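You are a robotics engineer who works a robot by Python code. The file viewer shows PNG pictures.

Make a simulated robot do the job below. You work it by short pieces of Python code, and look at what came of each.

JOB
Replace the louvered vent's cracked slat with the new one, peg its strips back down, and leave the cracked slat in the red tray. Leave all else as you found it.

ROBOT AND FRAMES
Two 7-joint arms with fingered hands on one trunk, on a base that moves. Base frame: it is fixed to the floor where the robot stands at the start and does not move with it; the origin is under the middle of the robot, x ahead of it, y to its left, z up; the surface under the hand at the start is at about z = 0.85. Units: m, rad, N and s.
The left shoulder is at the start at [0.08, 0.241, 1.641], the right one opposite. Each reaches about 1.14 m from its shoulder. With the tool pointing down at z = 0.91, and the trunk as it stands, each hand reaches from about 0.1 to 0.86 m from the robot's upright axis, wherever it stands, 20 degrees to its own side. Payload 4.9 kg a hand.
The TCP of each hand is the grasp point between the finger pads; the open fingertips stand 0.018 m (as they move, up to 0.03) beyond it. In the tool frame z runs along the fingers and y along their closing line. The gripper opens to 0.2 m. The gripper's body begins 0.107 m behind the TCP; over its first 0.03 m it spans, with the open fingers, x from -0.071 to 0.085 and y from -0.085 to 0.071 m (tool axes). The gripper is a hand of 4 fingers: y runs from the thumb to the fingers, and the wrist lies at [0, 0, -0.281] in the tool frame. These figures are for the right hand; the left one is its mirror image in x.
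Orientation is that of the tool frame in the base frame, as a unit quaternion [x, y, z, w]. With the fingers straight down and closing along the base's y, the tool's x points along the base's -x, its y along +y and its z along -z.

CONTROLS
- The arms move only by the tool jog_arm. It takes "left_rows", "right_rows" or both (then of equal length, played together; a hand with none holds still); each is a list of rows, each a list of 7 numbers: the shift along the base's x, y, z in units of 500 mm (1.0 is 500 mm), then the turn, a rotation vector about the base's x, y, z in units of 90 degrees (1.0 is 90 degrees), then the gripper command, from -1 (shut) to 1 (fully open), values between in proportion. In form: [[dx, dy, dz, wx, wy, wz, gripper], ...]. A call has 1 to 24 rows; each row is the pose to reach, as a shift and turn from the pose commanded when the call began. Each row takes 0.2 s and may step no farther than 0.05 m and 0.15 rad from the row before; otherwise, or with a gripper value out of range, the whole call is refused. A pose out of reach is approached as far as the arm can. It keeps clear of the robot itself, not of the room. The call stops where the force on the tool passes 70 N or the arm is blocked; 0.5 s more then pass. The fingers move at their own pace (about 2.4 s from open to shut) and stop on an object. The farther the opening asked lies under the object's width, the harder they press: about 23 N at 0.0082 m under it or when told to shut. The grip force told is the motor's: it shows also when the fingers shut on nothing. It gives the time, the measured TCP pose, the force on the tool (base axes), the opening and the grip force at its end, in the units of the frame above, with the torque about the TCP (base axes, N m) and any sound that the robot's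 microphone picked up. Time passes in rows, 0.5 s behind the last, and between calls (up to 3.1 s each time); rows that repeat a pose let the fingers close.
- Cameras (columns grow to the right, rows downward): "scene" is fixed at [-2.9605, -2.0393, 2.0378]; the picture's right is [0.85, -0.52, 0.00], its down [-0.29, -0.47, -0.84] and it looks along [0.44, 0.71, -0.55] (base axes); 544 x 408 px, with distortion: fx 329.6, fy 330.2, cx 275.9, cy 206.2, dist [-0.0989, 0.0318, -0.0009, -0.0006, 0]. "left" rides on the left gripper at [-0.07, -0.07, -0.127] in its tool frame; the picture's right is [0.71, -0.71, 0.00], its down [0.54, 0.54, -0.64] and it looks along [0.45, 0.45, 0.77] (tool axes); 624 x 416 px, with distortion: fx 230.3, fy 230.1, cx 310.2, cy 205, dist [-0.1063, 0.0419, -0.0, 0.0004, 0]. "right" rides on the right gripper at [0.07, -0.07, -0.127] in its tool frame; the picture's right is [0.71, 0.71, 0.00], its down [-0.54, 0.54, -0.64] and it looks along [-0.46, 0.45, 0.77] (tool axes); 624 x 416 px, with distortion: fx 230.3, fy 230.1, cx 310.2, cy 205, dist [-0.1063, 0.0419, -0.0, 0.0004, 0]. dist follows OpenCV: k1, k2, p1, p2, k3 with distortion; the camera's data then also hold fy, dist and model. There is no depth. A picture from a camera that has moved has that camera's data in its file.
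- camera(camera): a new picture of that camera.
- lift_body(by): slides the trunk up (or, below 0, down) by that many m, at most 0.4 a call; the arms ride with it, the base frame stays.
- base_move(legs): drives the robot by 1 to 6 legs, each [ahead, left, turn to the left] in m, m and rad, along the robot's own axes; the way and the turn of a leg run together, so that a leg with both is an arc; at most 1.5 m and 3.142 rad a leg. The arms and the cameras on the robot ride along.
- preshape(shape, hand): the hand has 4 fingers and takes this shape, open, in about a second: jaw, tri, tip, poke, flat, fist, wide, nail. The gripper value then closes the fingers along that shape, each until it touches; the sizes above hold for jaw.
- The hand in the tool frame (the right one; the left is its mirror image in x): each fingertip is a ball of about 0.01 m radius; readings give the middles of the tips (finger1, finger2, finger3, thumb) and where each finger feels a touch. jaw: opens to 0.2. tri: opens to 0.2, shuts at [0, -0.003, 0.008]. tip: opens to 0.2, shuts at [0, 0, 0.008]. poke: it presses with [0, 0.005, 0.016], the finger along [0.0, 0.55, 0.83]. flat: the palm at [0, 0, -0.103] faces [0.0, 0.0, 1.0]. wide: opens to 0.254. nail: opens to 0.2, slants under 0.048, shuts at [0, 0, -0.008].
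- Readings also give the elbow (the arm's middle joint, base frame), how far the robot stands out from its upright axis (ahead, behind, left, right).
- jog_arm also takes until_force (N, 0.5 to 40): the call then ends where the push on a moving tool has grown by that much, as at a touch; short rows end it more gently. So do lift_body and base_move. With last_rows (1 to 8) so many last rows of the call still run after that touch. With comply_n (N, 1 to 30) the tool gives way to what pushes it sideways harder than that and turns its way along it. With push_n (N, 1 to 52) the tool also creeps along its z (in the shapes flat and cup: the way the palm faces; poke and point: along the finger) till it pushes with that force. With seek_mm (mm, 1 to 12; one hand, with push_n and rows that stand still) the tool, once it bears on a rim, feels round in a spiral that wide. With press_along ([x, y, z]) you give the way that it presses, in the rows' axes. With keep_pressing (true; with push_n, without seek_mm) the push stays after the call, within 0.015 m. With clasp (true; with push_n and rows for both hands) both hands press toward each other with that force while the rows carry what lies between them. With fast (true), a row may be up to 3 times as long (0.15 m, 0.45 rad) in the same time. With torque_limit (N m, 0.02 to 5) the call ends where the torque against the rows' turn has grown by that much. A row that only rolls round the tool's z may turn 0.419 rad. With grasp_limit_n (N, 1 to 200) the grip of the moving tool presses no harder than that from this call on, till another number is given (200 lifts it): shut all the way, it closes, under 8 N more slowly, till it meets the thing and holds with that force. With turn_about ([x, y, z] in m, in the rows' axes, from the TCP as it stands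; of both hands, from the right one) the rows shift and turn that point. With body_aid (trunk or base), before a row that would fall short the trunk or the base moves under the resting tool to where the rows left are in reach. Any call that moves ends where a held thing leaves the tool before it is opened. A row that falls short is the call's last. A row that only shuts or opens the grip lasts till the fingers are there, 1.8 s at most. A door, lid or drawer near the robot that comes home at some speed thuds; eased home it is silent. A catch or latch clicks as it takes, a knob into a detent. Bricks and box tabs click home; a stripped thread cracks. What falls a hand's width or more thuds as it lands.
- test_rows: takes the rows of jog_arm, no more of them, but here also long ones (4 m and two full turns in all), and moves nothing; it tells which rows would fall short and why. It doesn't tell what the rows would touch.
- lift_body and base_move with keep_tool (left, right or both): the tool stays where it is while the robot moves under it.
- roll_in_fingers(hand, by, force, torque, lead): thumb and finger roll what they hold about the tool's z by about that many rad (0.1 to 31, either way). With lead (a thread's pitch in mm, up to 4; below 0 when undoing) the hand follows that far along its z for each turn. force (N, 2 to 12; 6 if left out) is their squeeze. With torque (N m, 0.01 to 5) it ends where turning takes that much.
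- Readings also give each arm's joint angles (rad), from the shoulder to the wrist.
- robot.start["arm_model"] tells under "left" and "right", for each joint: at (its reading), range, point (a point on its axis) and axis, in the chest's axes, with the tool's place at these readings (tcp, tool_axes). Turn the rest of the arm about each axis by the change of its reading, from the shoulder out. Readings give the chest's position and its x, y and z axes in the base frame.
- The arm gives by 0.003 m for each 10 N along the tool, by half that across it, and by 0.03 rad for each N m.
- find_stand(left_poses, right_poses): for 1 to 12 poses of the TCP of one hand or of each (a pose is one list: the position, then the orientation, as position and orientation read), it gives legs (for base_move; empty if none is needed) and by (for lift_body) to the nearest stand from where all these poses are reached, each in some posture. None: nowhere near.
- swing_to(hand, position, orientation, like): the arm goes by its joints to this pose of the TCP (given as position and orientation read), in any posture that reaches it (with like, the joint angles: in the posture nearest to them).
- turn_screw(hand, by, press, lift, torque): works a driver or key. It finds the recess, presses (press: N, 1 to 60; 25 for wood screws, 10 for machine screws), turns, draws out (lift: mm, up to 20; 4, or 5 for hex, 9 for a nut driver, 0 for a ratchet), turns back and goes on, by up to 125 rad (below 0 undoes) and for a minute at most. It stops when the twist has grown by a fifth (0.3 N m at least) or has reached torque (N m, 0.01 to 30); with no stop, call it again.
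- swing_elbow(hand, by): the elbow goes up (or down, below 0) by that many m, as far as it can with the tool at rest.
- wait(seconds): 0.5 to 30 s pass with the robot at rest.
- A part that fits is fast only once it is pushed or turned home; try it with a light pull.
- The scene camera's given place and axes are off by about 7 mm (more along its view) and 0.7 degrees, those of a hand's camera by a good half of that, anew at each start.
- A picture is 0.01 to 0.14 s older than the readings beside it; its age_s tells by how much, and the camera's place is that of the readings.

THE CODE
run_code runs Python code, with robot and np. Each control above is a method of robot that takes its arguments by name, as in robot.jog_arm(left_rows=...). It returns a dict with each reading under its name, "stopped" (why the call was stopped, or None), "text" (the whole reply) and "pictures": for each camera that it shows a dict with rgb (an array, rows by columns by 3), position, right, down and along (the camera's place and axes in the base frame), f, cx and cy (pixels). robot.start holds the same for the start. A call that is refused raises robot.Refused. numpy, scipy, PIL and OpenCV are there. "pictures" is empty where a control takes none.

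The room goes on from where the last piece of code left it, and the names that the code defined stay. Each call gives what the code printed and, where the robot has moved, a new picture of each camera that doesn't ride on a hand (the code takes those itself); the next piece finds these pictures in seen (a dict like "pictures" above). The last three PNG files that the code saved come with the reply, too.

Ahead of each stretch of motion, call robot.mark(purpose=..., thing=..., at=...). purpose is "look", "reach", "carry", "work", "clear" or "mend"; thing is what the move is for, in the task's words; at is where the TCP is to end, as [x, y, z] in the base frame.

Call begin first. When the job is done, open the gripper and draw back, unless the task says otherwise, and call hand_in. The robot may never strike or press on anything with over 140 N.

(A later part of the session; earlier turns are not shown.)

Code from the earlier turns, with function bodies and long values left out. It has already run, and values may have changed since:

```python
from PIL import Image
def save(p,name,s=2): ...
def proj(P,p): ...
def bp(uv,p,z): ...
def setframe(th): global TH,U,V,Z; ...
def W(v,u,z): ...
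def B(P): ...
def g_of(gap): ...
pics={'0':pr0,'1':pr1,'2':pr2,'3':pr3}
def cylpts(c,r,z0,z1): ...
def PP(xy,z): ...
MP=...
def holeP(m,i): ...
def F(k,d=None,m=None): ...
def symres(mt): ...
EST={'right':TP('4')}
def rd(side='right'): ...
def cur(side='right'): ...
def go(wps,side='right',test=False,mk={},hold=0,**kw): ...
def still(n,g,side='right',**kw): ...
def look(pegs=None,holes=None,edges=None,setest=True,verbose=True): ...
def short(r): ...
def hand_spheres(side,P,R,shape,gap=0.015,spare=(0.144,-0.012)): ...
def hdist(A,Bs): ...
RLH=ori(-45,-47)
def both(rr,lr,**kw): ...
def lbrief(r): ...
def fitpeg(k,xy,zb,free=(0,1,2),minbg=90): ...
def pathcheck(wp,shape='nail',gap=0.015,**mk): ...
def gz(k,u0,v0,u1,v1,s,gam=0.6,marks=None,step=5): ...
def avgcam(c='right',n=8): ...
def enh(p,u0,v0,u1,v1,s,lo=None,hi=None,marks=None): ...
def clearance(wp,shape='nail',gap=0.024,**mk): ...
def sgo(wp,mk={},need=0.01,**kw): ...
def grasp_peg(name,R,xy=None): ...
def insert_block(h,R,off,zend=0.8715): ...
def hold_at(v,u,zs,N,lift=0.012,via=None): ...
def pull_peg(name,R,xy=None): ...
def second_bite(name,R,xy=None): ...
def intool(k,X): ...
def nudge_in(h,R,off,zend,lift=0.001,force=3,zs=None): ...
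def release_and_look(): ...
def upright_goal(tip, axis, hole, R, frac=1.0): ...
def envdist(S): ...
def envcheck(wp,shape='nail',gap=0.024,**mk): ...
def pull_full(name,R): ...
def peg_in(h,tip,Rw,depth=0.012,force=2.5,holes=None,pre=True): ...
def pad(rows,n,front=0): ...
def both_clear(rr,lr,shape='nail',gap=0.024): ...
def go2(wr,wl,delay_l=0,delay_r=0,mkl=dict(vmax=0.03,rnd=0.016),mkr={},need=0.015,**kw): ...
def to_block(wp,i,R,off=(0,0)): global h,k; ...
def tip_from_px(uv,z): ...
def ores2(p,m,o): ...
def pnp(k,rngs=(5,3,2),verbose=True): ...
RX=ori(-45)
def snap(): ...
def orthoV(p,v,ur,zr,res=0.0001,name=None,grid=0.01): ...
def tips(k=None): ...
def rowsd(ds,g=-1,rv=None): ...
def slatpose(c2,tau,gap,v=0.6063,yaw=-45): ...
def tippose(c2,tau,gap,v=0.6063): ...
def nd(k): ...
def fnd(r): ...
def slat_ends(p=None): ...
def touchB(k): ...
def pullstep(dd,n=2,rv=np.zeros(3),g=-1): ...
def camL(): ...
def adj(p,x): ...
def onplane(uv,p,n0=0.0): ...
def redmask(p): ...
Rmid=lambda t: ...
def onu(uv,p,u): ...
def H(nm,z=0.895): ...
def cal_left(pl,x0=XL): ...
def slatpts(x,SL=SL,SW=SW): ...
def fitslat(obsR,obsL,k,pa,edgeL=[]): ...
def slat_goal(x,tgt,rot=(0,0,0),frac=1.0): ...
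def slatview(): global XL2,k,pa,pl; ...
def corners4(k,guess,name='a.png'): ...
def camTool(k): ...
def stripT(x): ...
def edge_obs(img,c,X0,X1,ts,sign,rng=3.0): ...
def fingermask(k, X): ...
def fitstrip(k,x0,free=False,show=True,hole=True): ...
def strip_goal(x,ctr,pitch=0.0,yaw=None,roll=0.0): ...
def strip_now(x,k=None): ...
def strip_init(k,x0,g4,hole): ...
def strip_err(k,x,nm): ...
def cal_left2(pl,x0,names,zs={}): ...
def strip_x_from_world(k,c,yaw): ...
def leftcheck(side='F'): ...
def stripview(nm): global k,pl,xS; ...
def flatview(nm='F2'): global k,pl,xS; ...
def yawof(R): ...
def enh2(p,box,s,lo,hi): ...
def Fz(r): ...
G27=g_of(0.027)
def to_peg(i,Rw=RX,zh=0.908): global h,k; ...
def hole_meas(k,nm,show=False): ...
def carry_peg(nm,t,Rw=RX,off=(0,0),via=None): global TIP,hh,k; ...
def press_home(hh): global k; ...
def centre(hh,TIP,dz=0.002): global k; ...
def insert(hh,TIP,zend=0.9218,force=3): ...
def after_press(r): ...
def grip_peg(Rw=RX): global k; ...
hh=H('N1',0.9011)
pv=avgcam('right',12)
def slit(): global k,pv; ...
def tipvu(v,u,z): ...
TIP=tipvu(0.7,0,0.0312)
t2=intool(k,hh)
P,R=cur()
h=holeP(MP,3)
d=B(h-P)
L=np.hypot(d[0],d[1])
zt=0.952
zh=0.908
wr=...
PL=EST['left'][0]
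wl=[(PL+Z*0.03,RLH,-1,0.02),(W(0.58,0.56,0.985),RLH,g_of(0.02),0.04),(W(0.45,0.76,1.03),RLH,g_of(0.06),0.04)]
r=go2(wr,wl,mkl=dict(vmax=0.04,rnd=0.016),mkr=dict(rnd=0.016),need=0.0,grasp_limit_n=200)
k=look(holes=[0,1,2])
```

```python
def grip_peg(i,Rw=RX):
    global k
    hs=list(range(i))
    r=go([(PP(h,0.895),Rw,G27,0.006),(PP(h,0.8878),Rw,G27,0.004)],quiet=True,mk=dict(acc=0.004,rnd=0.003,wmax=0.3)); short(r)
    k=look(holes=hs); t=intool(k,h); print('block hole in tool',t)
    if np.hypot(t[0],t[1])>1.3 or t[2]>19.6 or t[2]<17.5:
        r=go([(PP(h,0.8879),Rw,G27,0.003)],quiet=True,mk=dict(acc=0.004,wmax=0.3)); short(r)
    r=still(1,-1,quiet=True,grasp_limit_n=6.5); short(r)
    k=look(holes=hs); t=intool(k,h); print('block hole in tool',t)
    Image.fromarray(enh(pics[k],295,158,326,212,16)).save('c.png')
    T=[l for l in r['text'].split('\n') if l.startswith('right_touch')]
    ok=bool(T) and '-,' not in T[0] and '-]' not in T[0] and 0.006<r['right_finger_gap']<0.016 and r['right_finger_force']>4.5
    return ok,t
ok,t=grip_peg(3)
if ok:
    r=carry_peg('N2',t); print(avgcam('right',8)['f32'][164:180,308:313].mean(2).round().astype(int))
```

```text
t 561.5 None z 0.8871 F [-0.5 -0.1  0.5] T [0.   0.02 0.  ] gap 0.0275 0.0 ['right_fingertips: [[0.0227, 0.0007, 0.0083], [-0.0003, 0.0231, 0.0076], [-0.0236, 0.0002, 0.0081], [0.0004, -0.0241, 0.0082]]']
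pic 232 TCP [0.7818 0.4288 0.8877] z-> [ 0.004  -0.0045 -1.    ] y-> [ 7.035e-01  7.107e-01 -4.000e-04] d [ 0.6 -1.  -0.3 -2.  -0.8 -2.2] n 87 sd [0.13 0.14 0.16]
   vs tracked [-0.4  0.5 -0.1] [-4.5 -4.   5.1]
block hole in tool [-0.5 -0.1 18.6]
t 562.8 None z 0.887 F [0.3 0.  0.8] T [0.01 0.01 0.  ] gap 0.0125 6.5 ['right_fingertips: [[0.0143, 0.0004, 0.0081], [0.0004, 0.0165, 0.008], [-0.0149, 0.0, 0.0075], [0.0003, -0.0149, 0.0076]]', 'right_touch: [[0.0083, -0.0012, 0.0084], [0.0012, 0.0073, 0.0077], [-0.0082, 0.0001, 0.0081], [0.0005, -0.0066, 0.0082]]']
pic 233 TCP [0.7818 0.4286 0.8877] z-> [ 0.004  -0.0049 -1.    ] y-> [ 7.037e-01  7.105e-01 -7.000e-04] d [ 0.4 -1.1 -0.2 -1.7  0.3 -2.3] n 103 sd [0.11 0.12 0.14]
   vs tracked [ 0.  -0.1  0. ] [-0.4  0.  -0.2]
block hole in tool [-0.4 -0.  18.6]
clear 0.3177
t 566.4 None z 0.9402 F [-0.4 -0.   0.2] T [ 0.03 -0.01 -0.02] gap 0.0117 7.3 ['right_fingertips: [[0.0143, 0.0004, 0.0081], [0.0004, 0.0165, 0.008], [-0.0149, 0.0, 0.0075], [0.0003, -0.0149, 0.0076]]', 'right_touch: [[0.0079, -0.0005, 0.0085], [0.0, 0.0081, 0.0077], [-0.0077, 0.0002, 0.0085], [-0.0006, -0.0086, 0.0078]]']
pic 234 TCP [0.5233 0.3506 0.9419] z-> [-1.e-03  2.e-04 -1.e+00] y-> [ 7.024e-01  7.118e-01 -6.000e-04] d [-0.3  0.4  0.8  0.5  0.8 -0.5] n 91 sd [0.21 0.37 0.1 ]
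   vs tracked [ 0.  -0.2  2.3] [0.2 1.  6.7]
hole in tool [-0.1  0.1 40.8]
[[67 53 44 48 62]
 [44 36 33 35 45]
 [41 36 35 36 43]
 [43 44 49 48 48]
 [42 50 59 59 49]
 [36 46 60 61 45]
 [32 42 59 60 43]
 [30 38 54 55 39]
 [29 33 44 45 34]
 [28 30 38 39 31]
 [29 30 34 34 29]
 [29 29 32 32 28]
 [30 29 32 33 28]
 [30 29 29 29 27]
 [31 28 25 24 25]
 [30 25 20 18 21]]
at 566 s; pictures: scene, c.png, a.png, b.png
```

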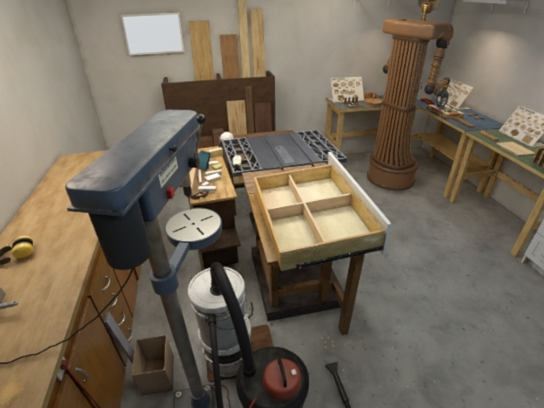

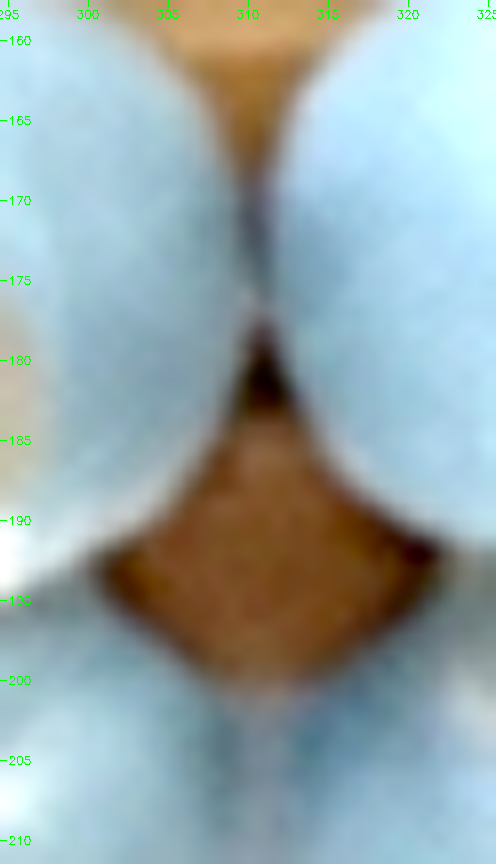

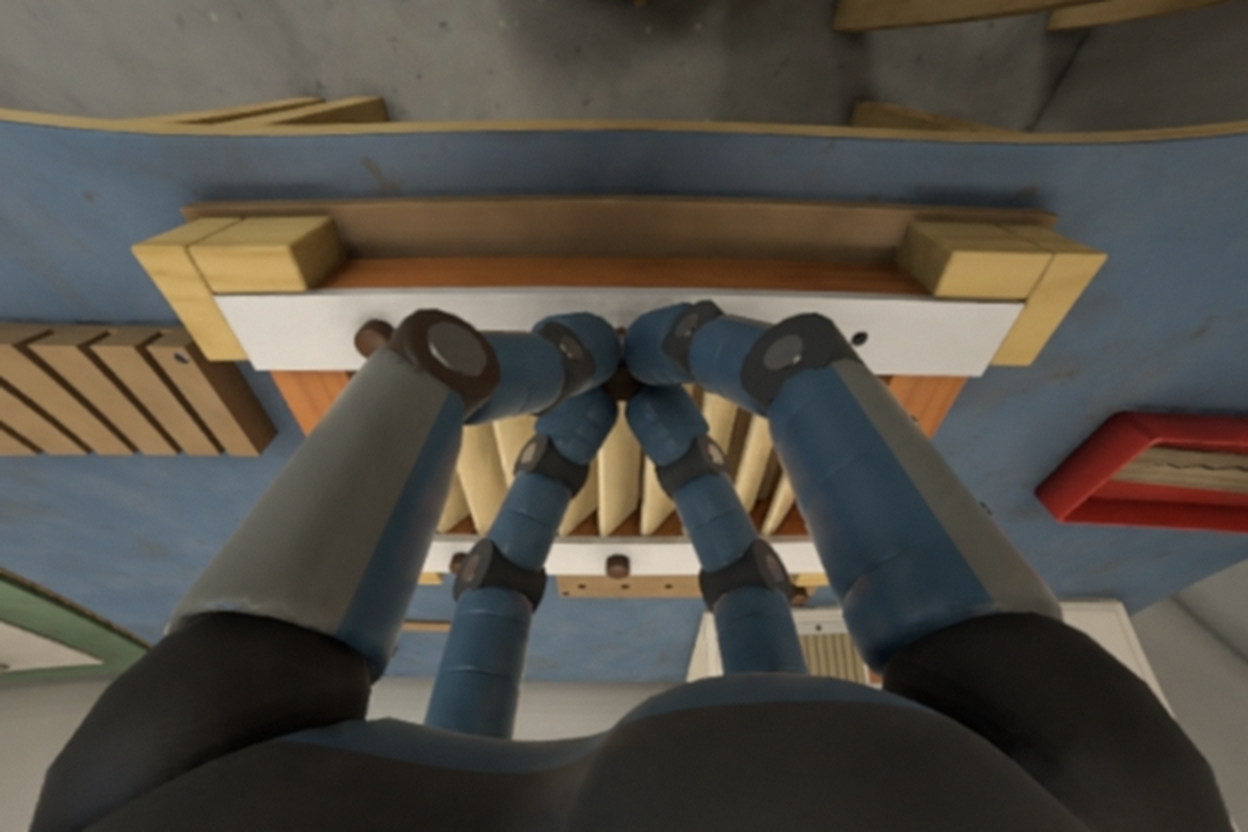

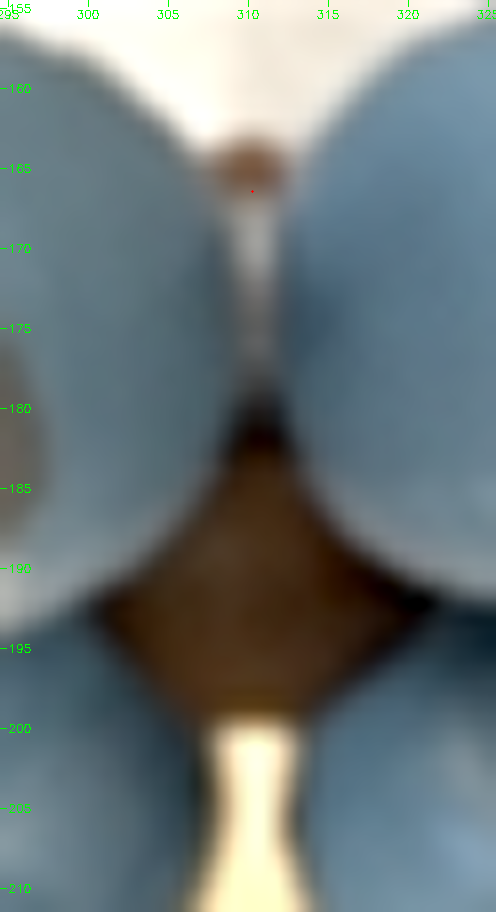

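```python
TIP=tipvu(0.8,0,0.031)
def finish_peg():
    global k,r,t2
    t2=centre(hh,TIP,dz=0.0025)
    r=insert(hh,TIP,zend=0.9218)
    k=look(); t2=intool(k,hh); print(t2)
    if t2[2]<24.3 and np.hypot(t2[0],t2[1])<2.4: r=press_home(hh)
    else: slit()
finish_peg()
```

```text
t 567.6 None z 0.9357 F [-0.2 -1.3 -0.9] T [ 0.02  0.01 -0.01] gap 0.0122 6.6 ['right_fingertips: [[0.0162, -0.0007, 0.0079], [0.001, 0.0159, 0.0082], [-0.0149, 0.0, 0.0075], [0.0003, -0.0149, 0.0076]]', 'right_touch: [[0.0085, -0.0014, 0.0078], [0.0014, 0.0078, 0.008], [-0.0075, 0.0001, 0.008], [0.0, -0.0075, 0.0084]]']
pic 235 TCP [0.5228 0.3499 0.9355] z-> [-1.9e-03  2.0e-04 -1.0e+00] y-> [ 0.7023  0.7119 -0.0012] d [ 0.2  0.1 -0.3 -0.6  3.2 -0.9] n 92 sd [0.21 0.36 0.1 ]
   vs tracked [ 0.2 -0.7  0.9] [0.  0.9 0.1]
hole in tool [ 0.   1.  34.4]
tip to hole [-0.1  0.7 -3.4]
t 570.0 stopped in row 7 (right hand): the force on the tool changed by as much as was asked; the commanded pose now lies on the row's line, as far along as the tool got z 0.9229 F [ 2.9  0.4 -0.7] T [-0.01 -0.07  0.01] gap 0.0125 6.6 ['right_fingertips: [[0.0164, -0.0002, 0.0081], [0.0003, 0.0164, 0.008], [-0.0149, 0.0, 0.0075], [0.0, -0.0147, 0.0069]]', 'right_touch: [[0.0076, -0.0007, 0.0082], [-0.0005, 0.0088, 0.0081], [-0.0081, -0.0003, 0.0093], [-0.0012, -0.0074, 0.0071]]']
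pic 236 TCP [0.5225 0.3506 0.9226] z-> [ 4.e-04  1.e-04 -1.e+00] y-> [7.026e-01 7.116e-01 3.000e-04] d [ 0.3 -0.3  0.1 -0.2  1.1 -1.3] n 77 sd [0.21 0.35 0.09]
   vs tracked [ 0.9 -0.7 -0.3] [-1.4  2.  -1.9]
[-0.6  0.7 21.5]
t 573.4 None z 0.9338 F [ 0.  -0.1  0.5] T [ 0.01  0.01 -0.01] gap 0.0 5.2 ['right_fingertips: [[0.011, 0.0006, 0.0089], [0.0005, 0.012, 0.0087], [-0.0101, 0.0004, 0.0089], [0.0003, -0.0111, 0.0089]]']
t 574.8 None z 0.926 F [-0.7 -1.2 13. ] T [-0.04  0.08 -0.02] gap 0.0 4.8 ['right_fingertips: [[0.01, -0.0003, 0.0095], [0.0005, 0.012, 0.0087], [-0.0093, 0.0005, 0.0094], [-0.0007, -0.01, 0.0089]]', 'right_touch: [[0.0056, 0.0008, 0.0118], -, -, [-0.0002, -0.006, 0.0119]]', 'heard: snap']
end force [-3.4, -3.6, 23.9]
pic 238 TCP [0.5252 0.3514 0.926 ] z-> [-3.e-04 -7.e-04 -1.e+00] y-> [ 7.041e-01  7.101e-01 -7.000e-04] d [ 0.1  0.3 -0.2 -1.5  2.6 -0.8] n 100 sd [0.2  0.3  0.09]
   vs tracked [0.6 0.1 0. ] [-2.2  2.7 -1.2]
at 575 s; pictures: scene, b.png, c.png
```

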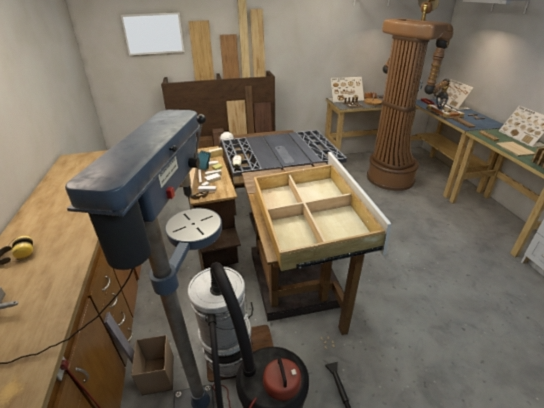

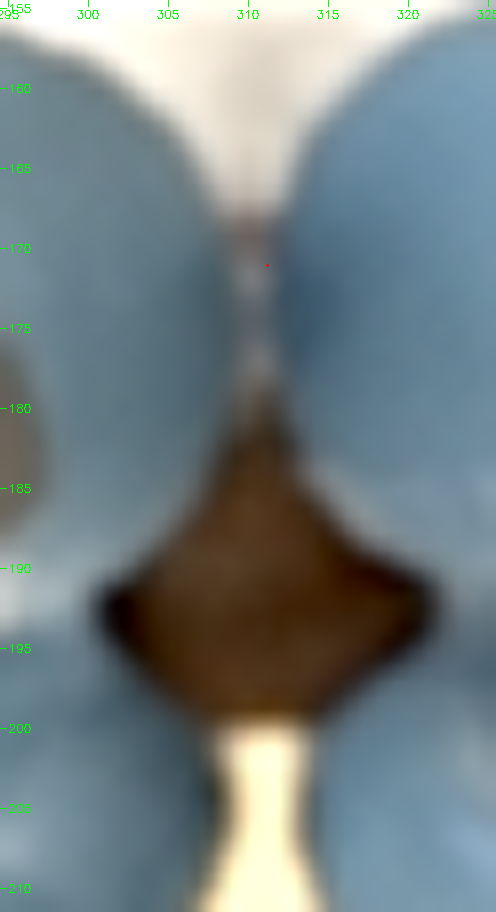

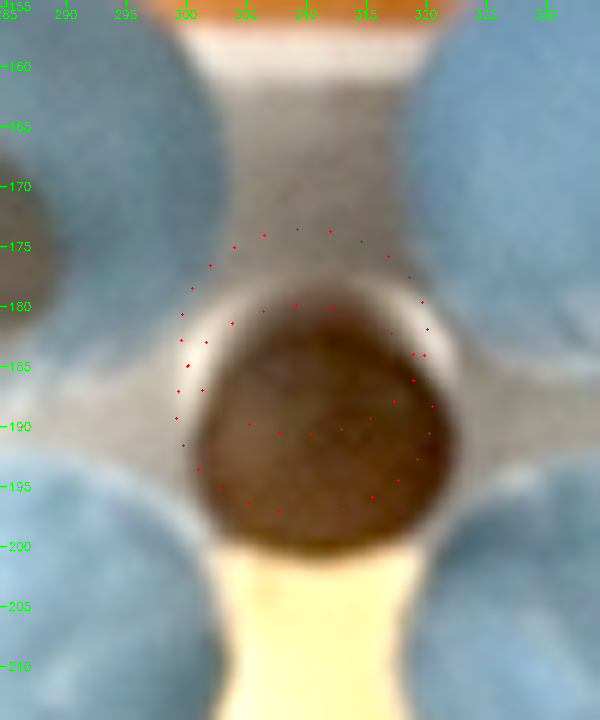

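```python
after_press(r)
def to_peg(i,Rw=RX,zh=0.908):
    global h,k
    P,R=cur(); h=holeP(MP,i); d=B(h-P); L=np.hypot(d[0],d[1]); zt=0.952
    wp=[(PP(P,B(P)[2]+0.02),R,G27,0.018),(PP(P+(h-P)*min(0.3,0.025/L),zt),R,G27,0.03),(PP(h-(h-P)*min(0.3,0.02/L),zt-0.004),Rw,G27,0.04),(PP(h,zh+0.012),Rw,G27,0.02),(PP(h,zh),Rw,G27,0.012)]
    c=clearance(wp,'jaw',0.027,rnd=0.016); e=envcheck(wp+[(PP(h,0.887),Rw,G27)],'jaw',0.027,rnd=0.016); print('clear',c,e); assert c>0.015 and e['card']>0.01 and e['blkF1']>0.004
    robot.mark(purpose='reach',thing='peg in the peg block',at=PP(h,0.888).tolist())
    r=go(wp,quiet=True,mk=dict(rnd=0.016),grasp_limit_n=200); short(r)
    k=look(holes=list(range(i))); save(pics[k],'a.png',2)
    Image.fromarray(enh(pics[k],285,150,335,215,12,marks=proj(cylpts(h[:2],MP['rP'],0.875,0.8835)[::2],F(k)))).save('b.png')
    return r
r=to_peg(4)
```

```text
clear 0.3081 {'blkF1': 0.014, 'blkF1b': 0.022, 'blkF0': 0.155, 'blkF0b': 0.169, 'vent': -0.007, 'pegblock': -0.002, 'base': 0.024, 'bench': 0.016, 'card': 0.053}
t 577.7 None z 0.9099 F [-1.1 -0.2  0.4] T [-0.02  0.03 -0.01] gap 0.0283 0.1 ['right_fingertips: [[0.0232, 0.0, 0.0083], [0.0007, 0.0236, 0.0081], [-0.0226, 0.0004, 0.0079], [-0.0003, -0.0218, 0.0081]]']
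pic 239 TCP [0.7827 0.4635 0.9104] z-> [-0.0047  0.0062 -1.    ] y-> [0.7083 0.7059 0.001 ] d [-0.1 -0.3  0.1  2.   0.8  0.1] n 99 sd [0.14 0.13 0.22]
   vs tracked [ 0.4 -0.9  2.4] [ 6.2  4.7 -1.7]
at 578 s; pictures: scene, a.png, b.png
```

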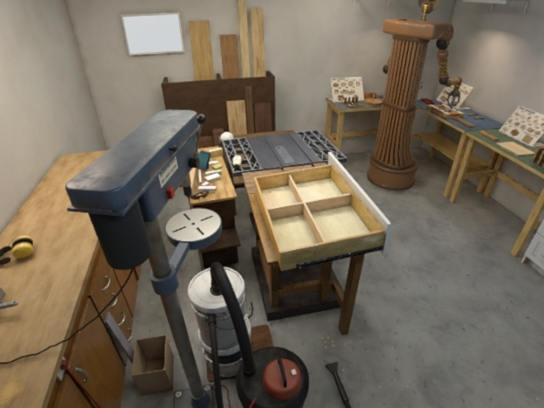

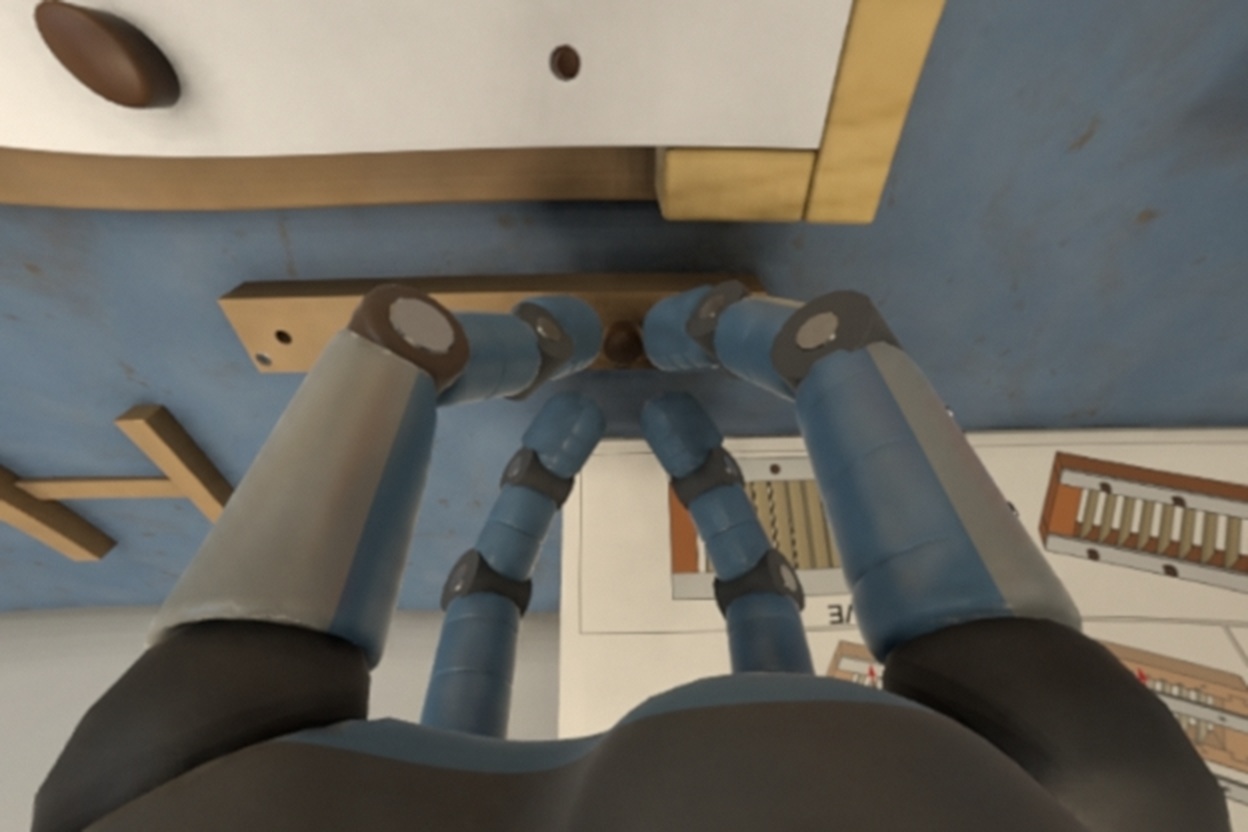

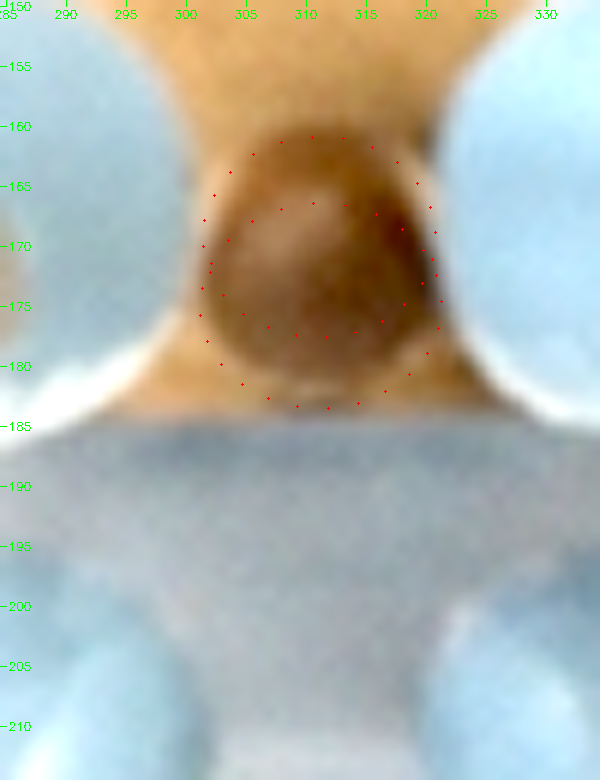

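```python
HF3=hole_meas(k,'F3')
ok,t=grip_peg(4)
if ok:
    r=carry_peg('N3',t); print(avgcam('right',8)['f32'][164:180,308:313].mean(2).round().astype(int))
```

```text
F3 strip hole offset [-0.3   0.13  0.  ] r 3.72 rms 0.06
t 579.1 None z 0.8867 F [0.6 0.8 0.2] T [-0.04  0.05  0.03] gap 0.0284 0.0 ['right_fingertips: [[0.0232, 0.0, 0.0083], [0.0007, 0.0236, 0.0081], [-0.0226, 0.0004, 0.0079], [-0.0003, -0.0218, 0.0081]]', 'right_touch: [-, -, -, [0.0004, -0.0249, 0.0183]]']
pic 240 TCP [0.782  0.4649 0.8875] z-> [ 0.0036  0.0011 -1.    ] y-> [0.7097 0.7045 0.0033] d [ 0.5  0.3 -0.1  0.4 -0.3 -1.4] n 98 sd [0.13 0.12 0.21]
   vs tracked [-0.3  0.5 -0.3] [ 1.1 -3.6 -3.6]
block hole in tool [-0.6 -0.2 18.4]
t 579.8 None z 0.8869 F [-0.4 -0.3  1.5] T [0.02 0.02 0.  ] gap 0.0155 0.0 ['right_fingertips: [[0.0172, 0.0001, 0.0076], [-0.0001, 0.0179, 0.0082], [-0.0184, 0.0, 0.0082], [-0.0005, -0.0166, 0.008]]', 'right_touch: [[0.0139, -0.0039, 0.0187], [0.001, 0.0138, 0.0158], -, [0.0023, -0.0126, 0.0132]]']
pic 241 TCP [0.7824 0.465  0.8877] z-> [ 0.0039  0.002  -1.    ] y-> [0.7096 0.7046 0.0042] d [ 0.6  0.3 -0.   0.8 -0.6 -1.3] n 104 sd [0.12 0.11 0.19]
   vs tracked [0.5 0.1 0.2] [ 0.9 -0.3  0.1]
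block hole in tool [-0.3 -0.6 18.6]
at 580 s; pictures: scene, c.png
```

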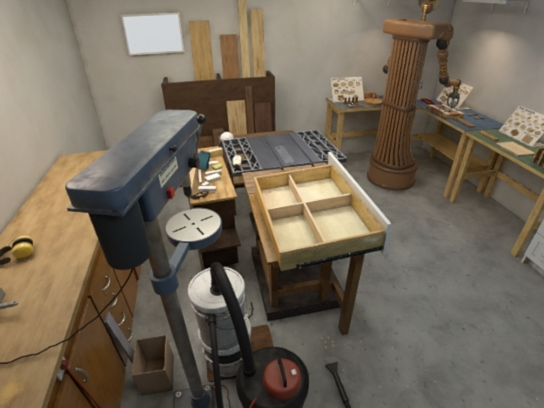

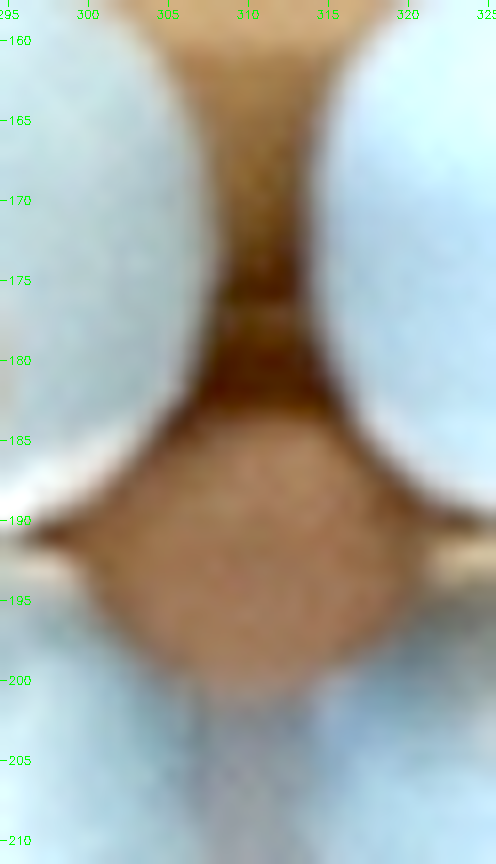

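```python
def held(r):
    T=[l for l in r['text'].split('\n') if l.startswith('right_touch')]
    return bool(T) and '-,' not in T[0] and '-]' not in T[0] and 0.006<r['right_finger_gap']<0.016 and r['right_finger_force']>4.5
r=still(1,-1,quiet=True,grasp_limit_n=7); short(r)
k=look(holes=list(range(4))); t=intool(k,h); print(t); Image.fromarray(enh(pics[k],295,158,326,212,16)).save('c.png')
if held(r):
    r=carry_peg('N3',t); print(avgcam('right',8)['f32'][164:180,308:313].mean(2).round().astype(int))
```

```text
t 580.3 None z 0.8867 F [-0.5  0.4  2.5] T [-0.02  0.03 -0.01] gap 0.0122 7.0 ['right_fingertips: [[0.0147, 0.0005, 0.0072], [0.0005, 0.0157, 0.0076], [-0.0157, 0.0001, 0.0071], [-0.0001, -0.0147, 0.0079]]', 'right_touch: [[0.0069, 0.0007, 0.0084], [-0.0002, 0.008, 0.009], [-0.0086, 0.0001, 0.0083], [-0.001, -0.0091, 0.0106]]']
pic 242 TCP [0.7823 0.4651 0.8877] z-> [ 0.0048  0.0029 -1.    ] y-> [0.7098 0.7044 0.0054] d [ 0.5  0.4  0.2  0.7 -0.4 -1.5] n 108 sd [0.12 0.11 0.2 ]
   vs tracked [-0.2  0.   0. ] [ 0.9 -0.9 -0.2]
[-0.5 -0.6 18.6]
clear 0.2226
t 583.7 None z 0.9403 F [ 0.5 -0.3  0.4] T [-0.01 -0.    0.  ] gap 0.0128 6.4 ['right_fingertips: [[0.0147, 0.0005, 0.0072], [0.0006, 0.0146, 0.0087], [-0.0161, -0.0002, 0.0074], [-0.0001, -0.0147, 0.0079]]', 'right_touch: [[0.0071, -0.0001, 0.0073], [-0.001, 0.0077, 0.0085], [-0.0081, -0.0004, 0.007], [-0.0005, -0.008, 0.008]]']
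pic 243 TCP [0.521  0.4517 0.9394] z-> [-0.0016 -0.0064 -1.    ] y-> [ 0.702   0.7122 -0.0057] d [-0.5  0.9 -0.1 -2.3  1.8  2.1] n 106 sd [0.65 0.23 0.28]
   vs tracked [-2.9  0.4 -0.2] [-6.4  1.6  7.2]
hole in tool [-2.5  1.6 38.3]
[[106 106 102 103 103]
 [ 96 103 100 101  98]
 [ 83  97  97 100  93]
 [ 67  81  84  87  79]
 [ 49  51  48  49  47]
 [ 41  35  23  20  29]
 [ 38  34  24  22  29]
 [ 37  35  29  28  30]
 [ 36  36  32  31  30]
 [ 35  35  32  31  29]
 [ 34  34  31  31  28]
 [ 34  33  30  30  27]
 [ 33  32  30  29  26]
 [ 33  33  32  29  25]
 [ 34  31  30  28  25]
 [ 32  27  24  23  25]]
at 584 s; pictures: scene, c.png, a.png, b.png
```

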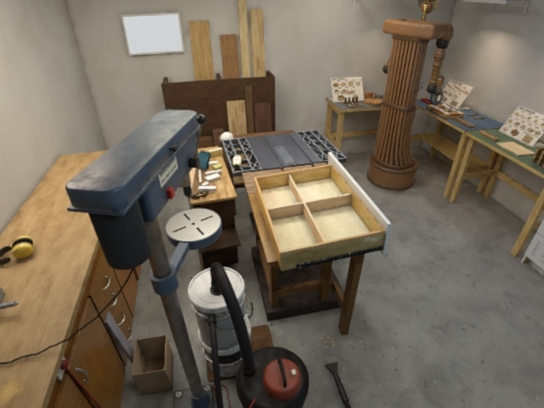

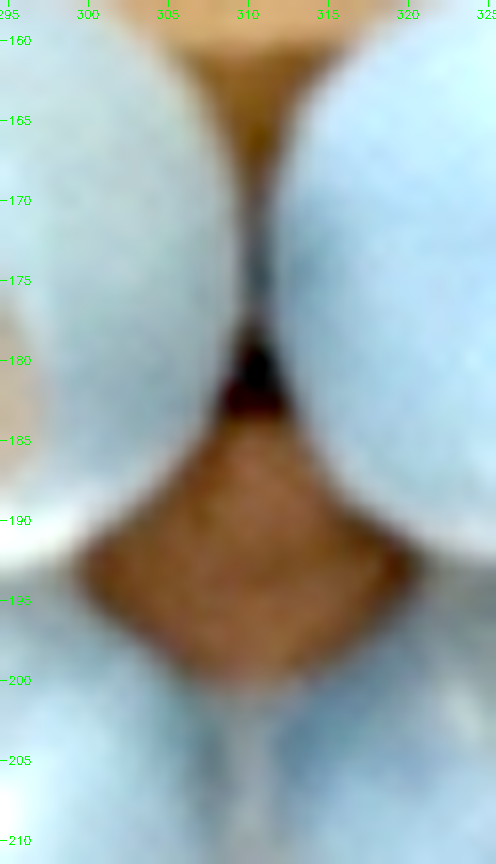

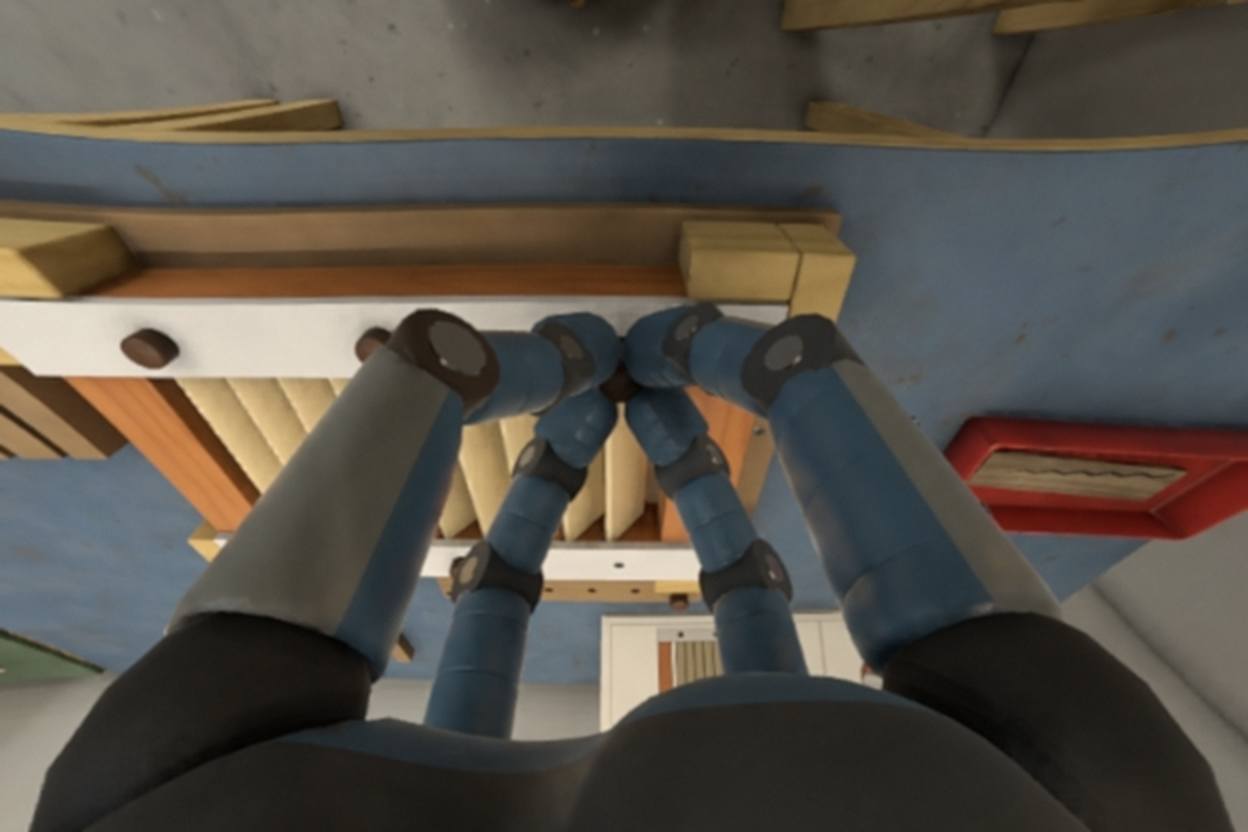

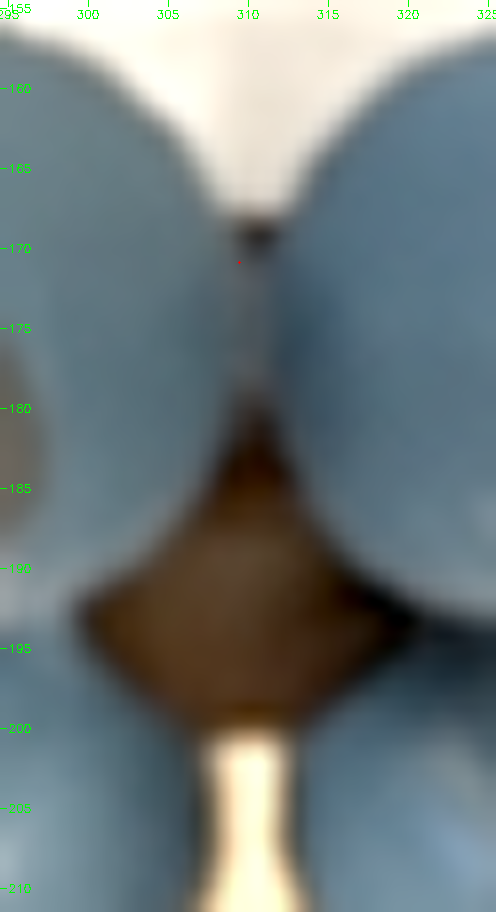

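```python
TIP=tipvu(0,-0.3,0.031); P,R=cur(); d=hh-(P+R.apply(TIP)); print(B(d)*1000)
r=go([(PP(P+d,P[2]),RX,-1,0.003)],quiet=True,mk=dict(acc=0.003,wmax=0.3)); short(r)
slit(); print(pv['f32'][162:180,308:313].mean(2).round().astype(int))
```

```text
[ 2.87705559 -0.37194674 -7.31824725]
t 584.4 None z 0.9383 F [ 0.2 -0.3  0. ] T [-0.01 -0.03  0.02] gap 0.0128 6.9 ['right_fingertips: [[0.0147, 0.0005, 0.0072], [0.0006, 0.0146, 0.0087], [-0.0161, -0.0002, 0.0074], [-0.0001, -0.0147, 0.0079]]', 'right_touch: [[0.0072, -0.0001, 0.0079], [-0.0005, 0.0074, 0.0075], [-0.0079, 0.0005, 0.0072], [0.0001, -0.0079, 0.0078]]']
pic 244 TCP [0.5245 0.4514 0.9396] z-> [ 6.0e-04  2.5e-03 -1.0e+00] y-> [0.7091 0.7051 0.0022] d [-0.1  0.6  0.2 -1.6  0.8  1.5] n 109 sd [0.64 0.23 0.28]
   vs tracked [0.7 0.1 0.1] [ 2.5 -0.6 -2.8]
hole in tool [ 0.  -1.  38.5] px [309.4 167. ] axis at strip level px [310.3 167.7]
[[115 111 108 107 108]
 [106 100  94  94 101]
 [ 64  54  49  51  66]
 [ 27  12   8  13  28]
 [ 26  13   9  11  21]
 [ 34  23  18  22  29]
 [ 39  31  28  30  34]
 [ 40  36  34  33  34]
 [ 39  37  37  35  32]
 [ 37  37  37  35  31]
 [ 35  35  33  32  29]
 [ 35  34  30  29  27]
 [ 34  33  29  28  26]
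 [ 33  32  29  28  25]
 [ 33  32  31  28  25]
 [ 33  32  32  29  24]
 [ 33  31  30  28  24]
 [ 32  28  26  25  24]]
at 584 s; pictures: scene, b.png
```

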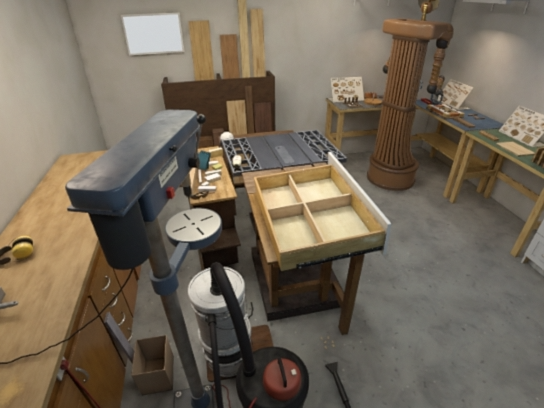

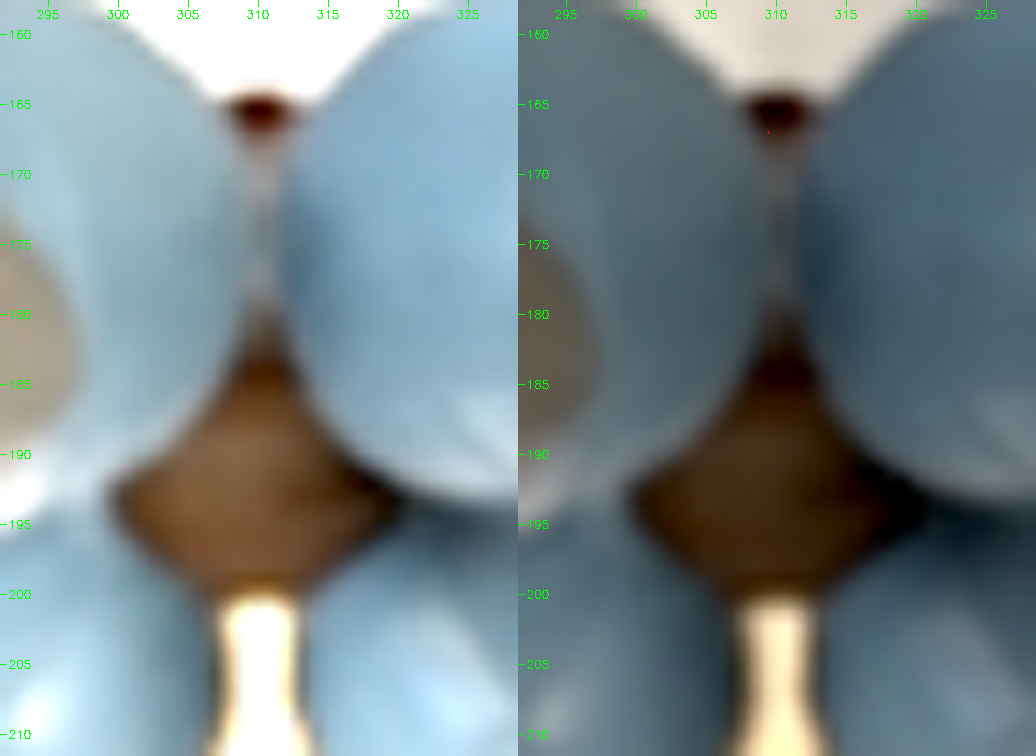

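```python
hh=bp((310.1,167.6),F(k),0.9011); print(B(hh-H('N3',0.9011))*1000)
hh=(hh+H('N3',0.9011)+V*0.0002)/2+(hh-H('N3',0.9011))*0.25
TIP=tipvu(0.6,-0.1,0.0308)
finish_peg()
```

```text
[0.60557725 0.56628795 0.        ]
t 585.5 None z 0.9347 F [-0.2 -0.6 -0.2] T [-0.03 -0.01 -0.02] gap 0.0128 7.2 ['right_fingertips: [[0.0147, 0.0005, 0.0072], [0.0006, 0.0146, 0.0087], [-0.0161, -0.0002, 0.0074], [-0.0001, -0.0147, 0.0079]]', 'right_touch: [[0.0071, -0.0004, 0.0078], [-0.0025, 0.0091, 0.0079], [-0.0077, -0.0003, 0.0071], [0.0, -0.0082, 0.0078]]']
pic 245 TCP [0.5241 0.4517 0.9349] z-> [-0.      0.0024 -1.    ] y-> [0.7086 0.7056 0.0016] d [-0.4  1.  -0.  -1.3  1.1  1.7] n 108 sd [0.65 0.23 0.27]
   vs tracked [0.3 0.4 0.5] [-0.1  0.6  0.7]
hole in tool [-0.6 -0.2 33.8]
tip to hole [-0.3 -0.4 -3. ]
t 587.2 None z 0.9228 F [-0.6  0.6  2.2] T [0.01 0.03 0.  ] gap 0.0134 6.8 ['right_fingertips: [[0.0147, 0.0005, 0.0072], [0.0, 0.0152, 0.0076], [-0.0161, 0.0006, 0.0077], [-0.0001, -0.0155, 0.007]]', 'right_touch: [[0.0068, 0.0007, 0.0086], [-0.0004, 0.008, 0.0076], [-0.0084, -0.0006, 0.0063], [-0.0007, -0.0086, 0.0083]]']
pic 246 TCP [0.5236 0.4516 0.9231] z-> [ 2.e-04  2.e-03 -1.e+00] y-> [0.7083 0.706  0.0016] d [-0.5  0.9 -0.4 -1.2  1.3  2. ] n 104 sd [0.66 0.23 0.26]
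   vs tracked [-0.1  0.3  1.3] [-0.4 -0.3  0.5]
[-0.8  0.2 22. ]
t 590.9 None z 0.934 F [-0.1  0.1  0.5] T [-0.03 -0.01  0.03] gap 0.0014 5.0 ['right_fingertips: [[0.0117, 0.0, 0.0082], [0.0004, 0.011, 0.0082], [-0.0105, 0.0006, 0.0094], [0.0002, -0.011, 0.0077]]']
t 592.3 None z 0.9242 F [-1.5 -0.1 12.8] T [-0.    0.1   0.04] gap 0.0014 4.8 ['right_fingertips: [[0.0117, 0.0, 0.0082], [0.0008, 0.0113, 0.0091], [-0.0105, 0.0006, 0.0094], [0.0002, -0.011, 0.0077]]', 'right_touch: [[0.0068, -0.0003, 0.0113], -, [-0.0051, 0.0006, 0.0111], [0.0, -0.0062, 0.011]]', 'heard: snap']
end force [-4.5, 0.4, 25.5]
pic 248 TCP [0.5256 0.4514 0.9243] z-> [ 0.0016  0.0037 -1.    ] y-> [0.7084 0.7058 0.0038] d [-0.5  0.1 -0.2 -2.2  0.9  1.9] n 112 sd [0.65 0.22 0.25]
   vs tracked [ 0.1 -0.4  0.1] [-2.1 -0.2  2.6]
at 592 s; pictures: scene, b.png, c.png
```

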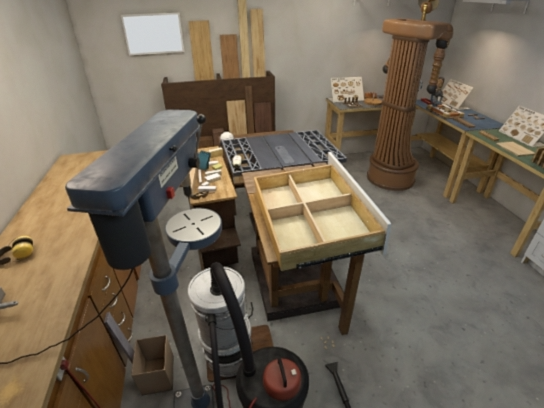

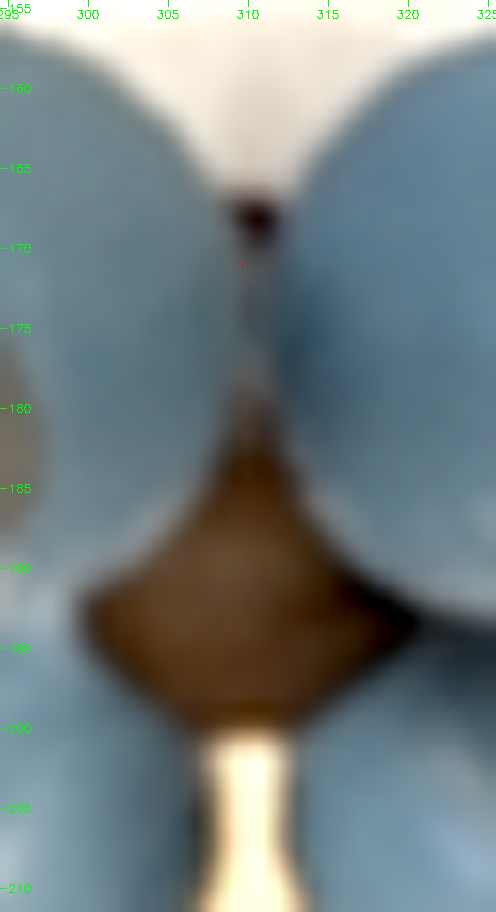

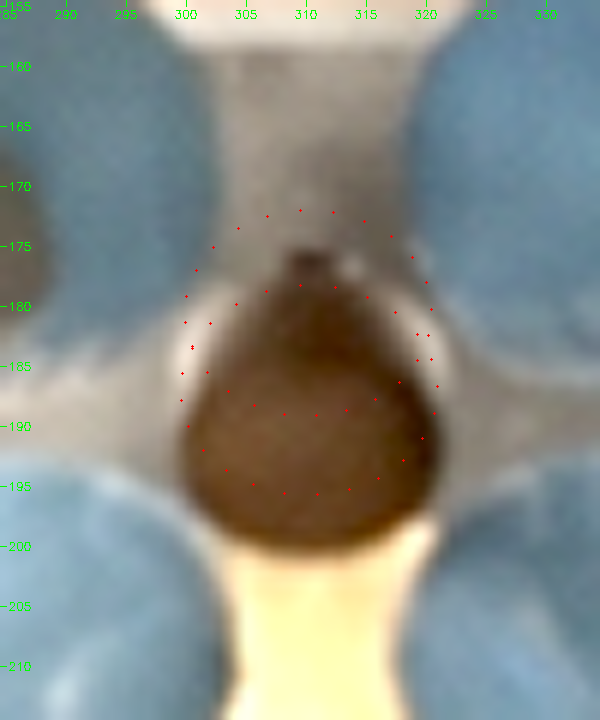

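```python
after_press(r)
r=to_peg(5)
```

```text
clear 0.2206 {'blkF1': 0.014, 'blkF1b': 0.014, 'blkF0': 0.221, 'blkF0b': 0.248, 'vent': -0.009, 'pegblock': -0.002, 'base': 0.024, 'bench': 0.016, 'card': 0.053}
t 595.2 None z 0.911 F [-0.   0.4 -2.7] T [0.01 0.03 0.01] gap 0.0272 0.1 ['right_fingertips: [[0.0244, 0.0005, 0.008], [-0.0006, 0.0241, 0.0083], [-0.0232, 0.0012, 0.0078], [-0.0005, -0.0231, 0.0088]]']
pic 249 TCP [0.7832 0.4999 0.9107] z-> [ 2.0e-04 -4.7e-03 -1.0e+00] y-> [ 0.7091  0.7051 -0.0031] d [ 1.   0.3 -0.2 -0.1  1.4 -0. ] n 116 sd [0.16 0.13 0.3 ]
   vs tracked [ 0.7 -0.7  2.7] [-4.7 -0.2 -2.9]
at 595 s; pictures: scene, a.png, b.png
```

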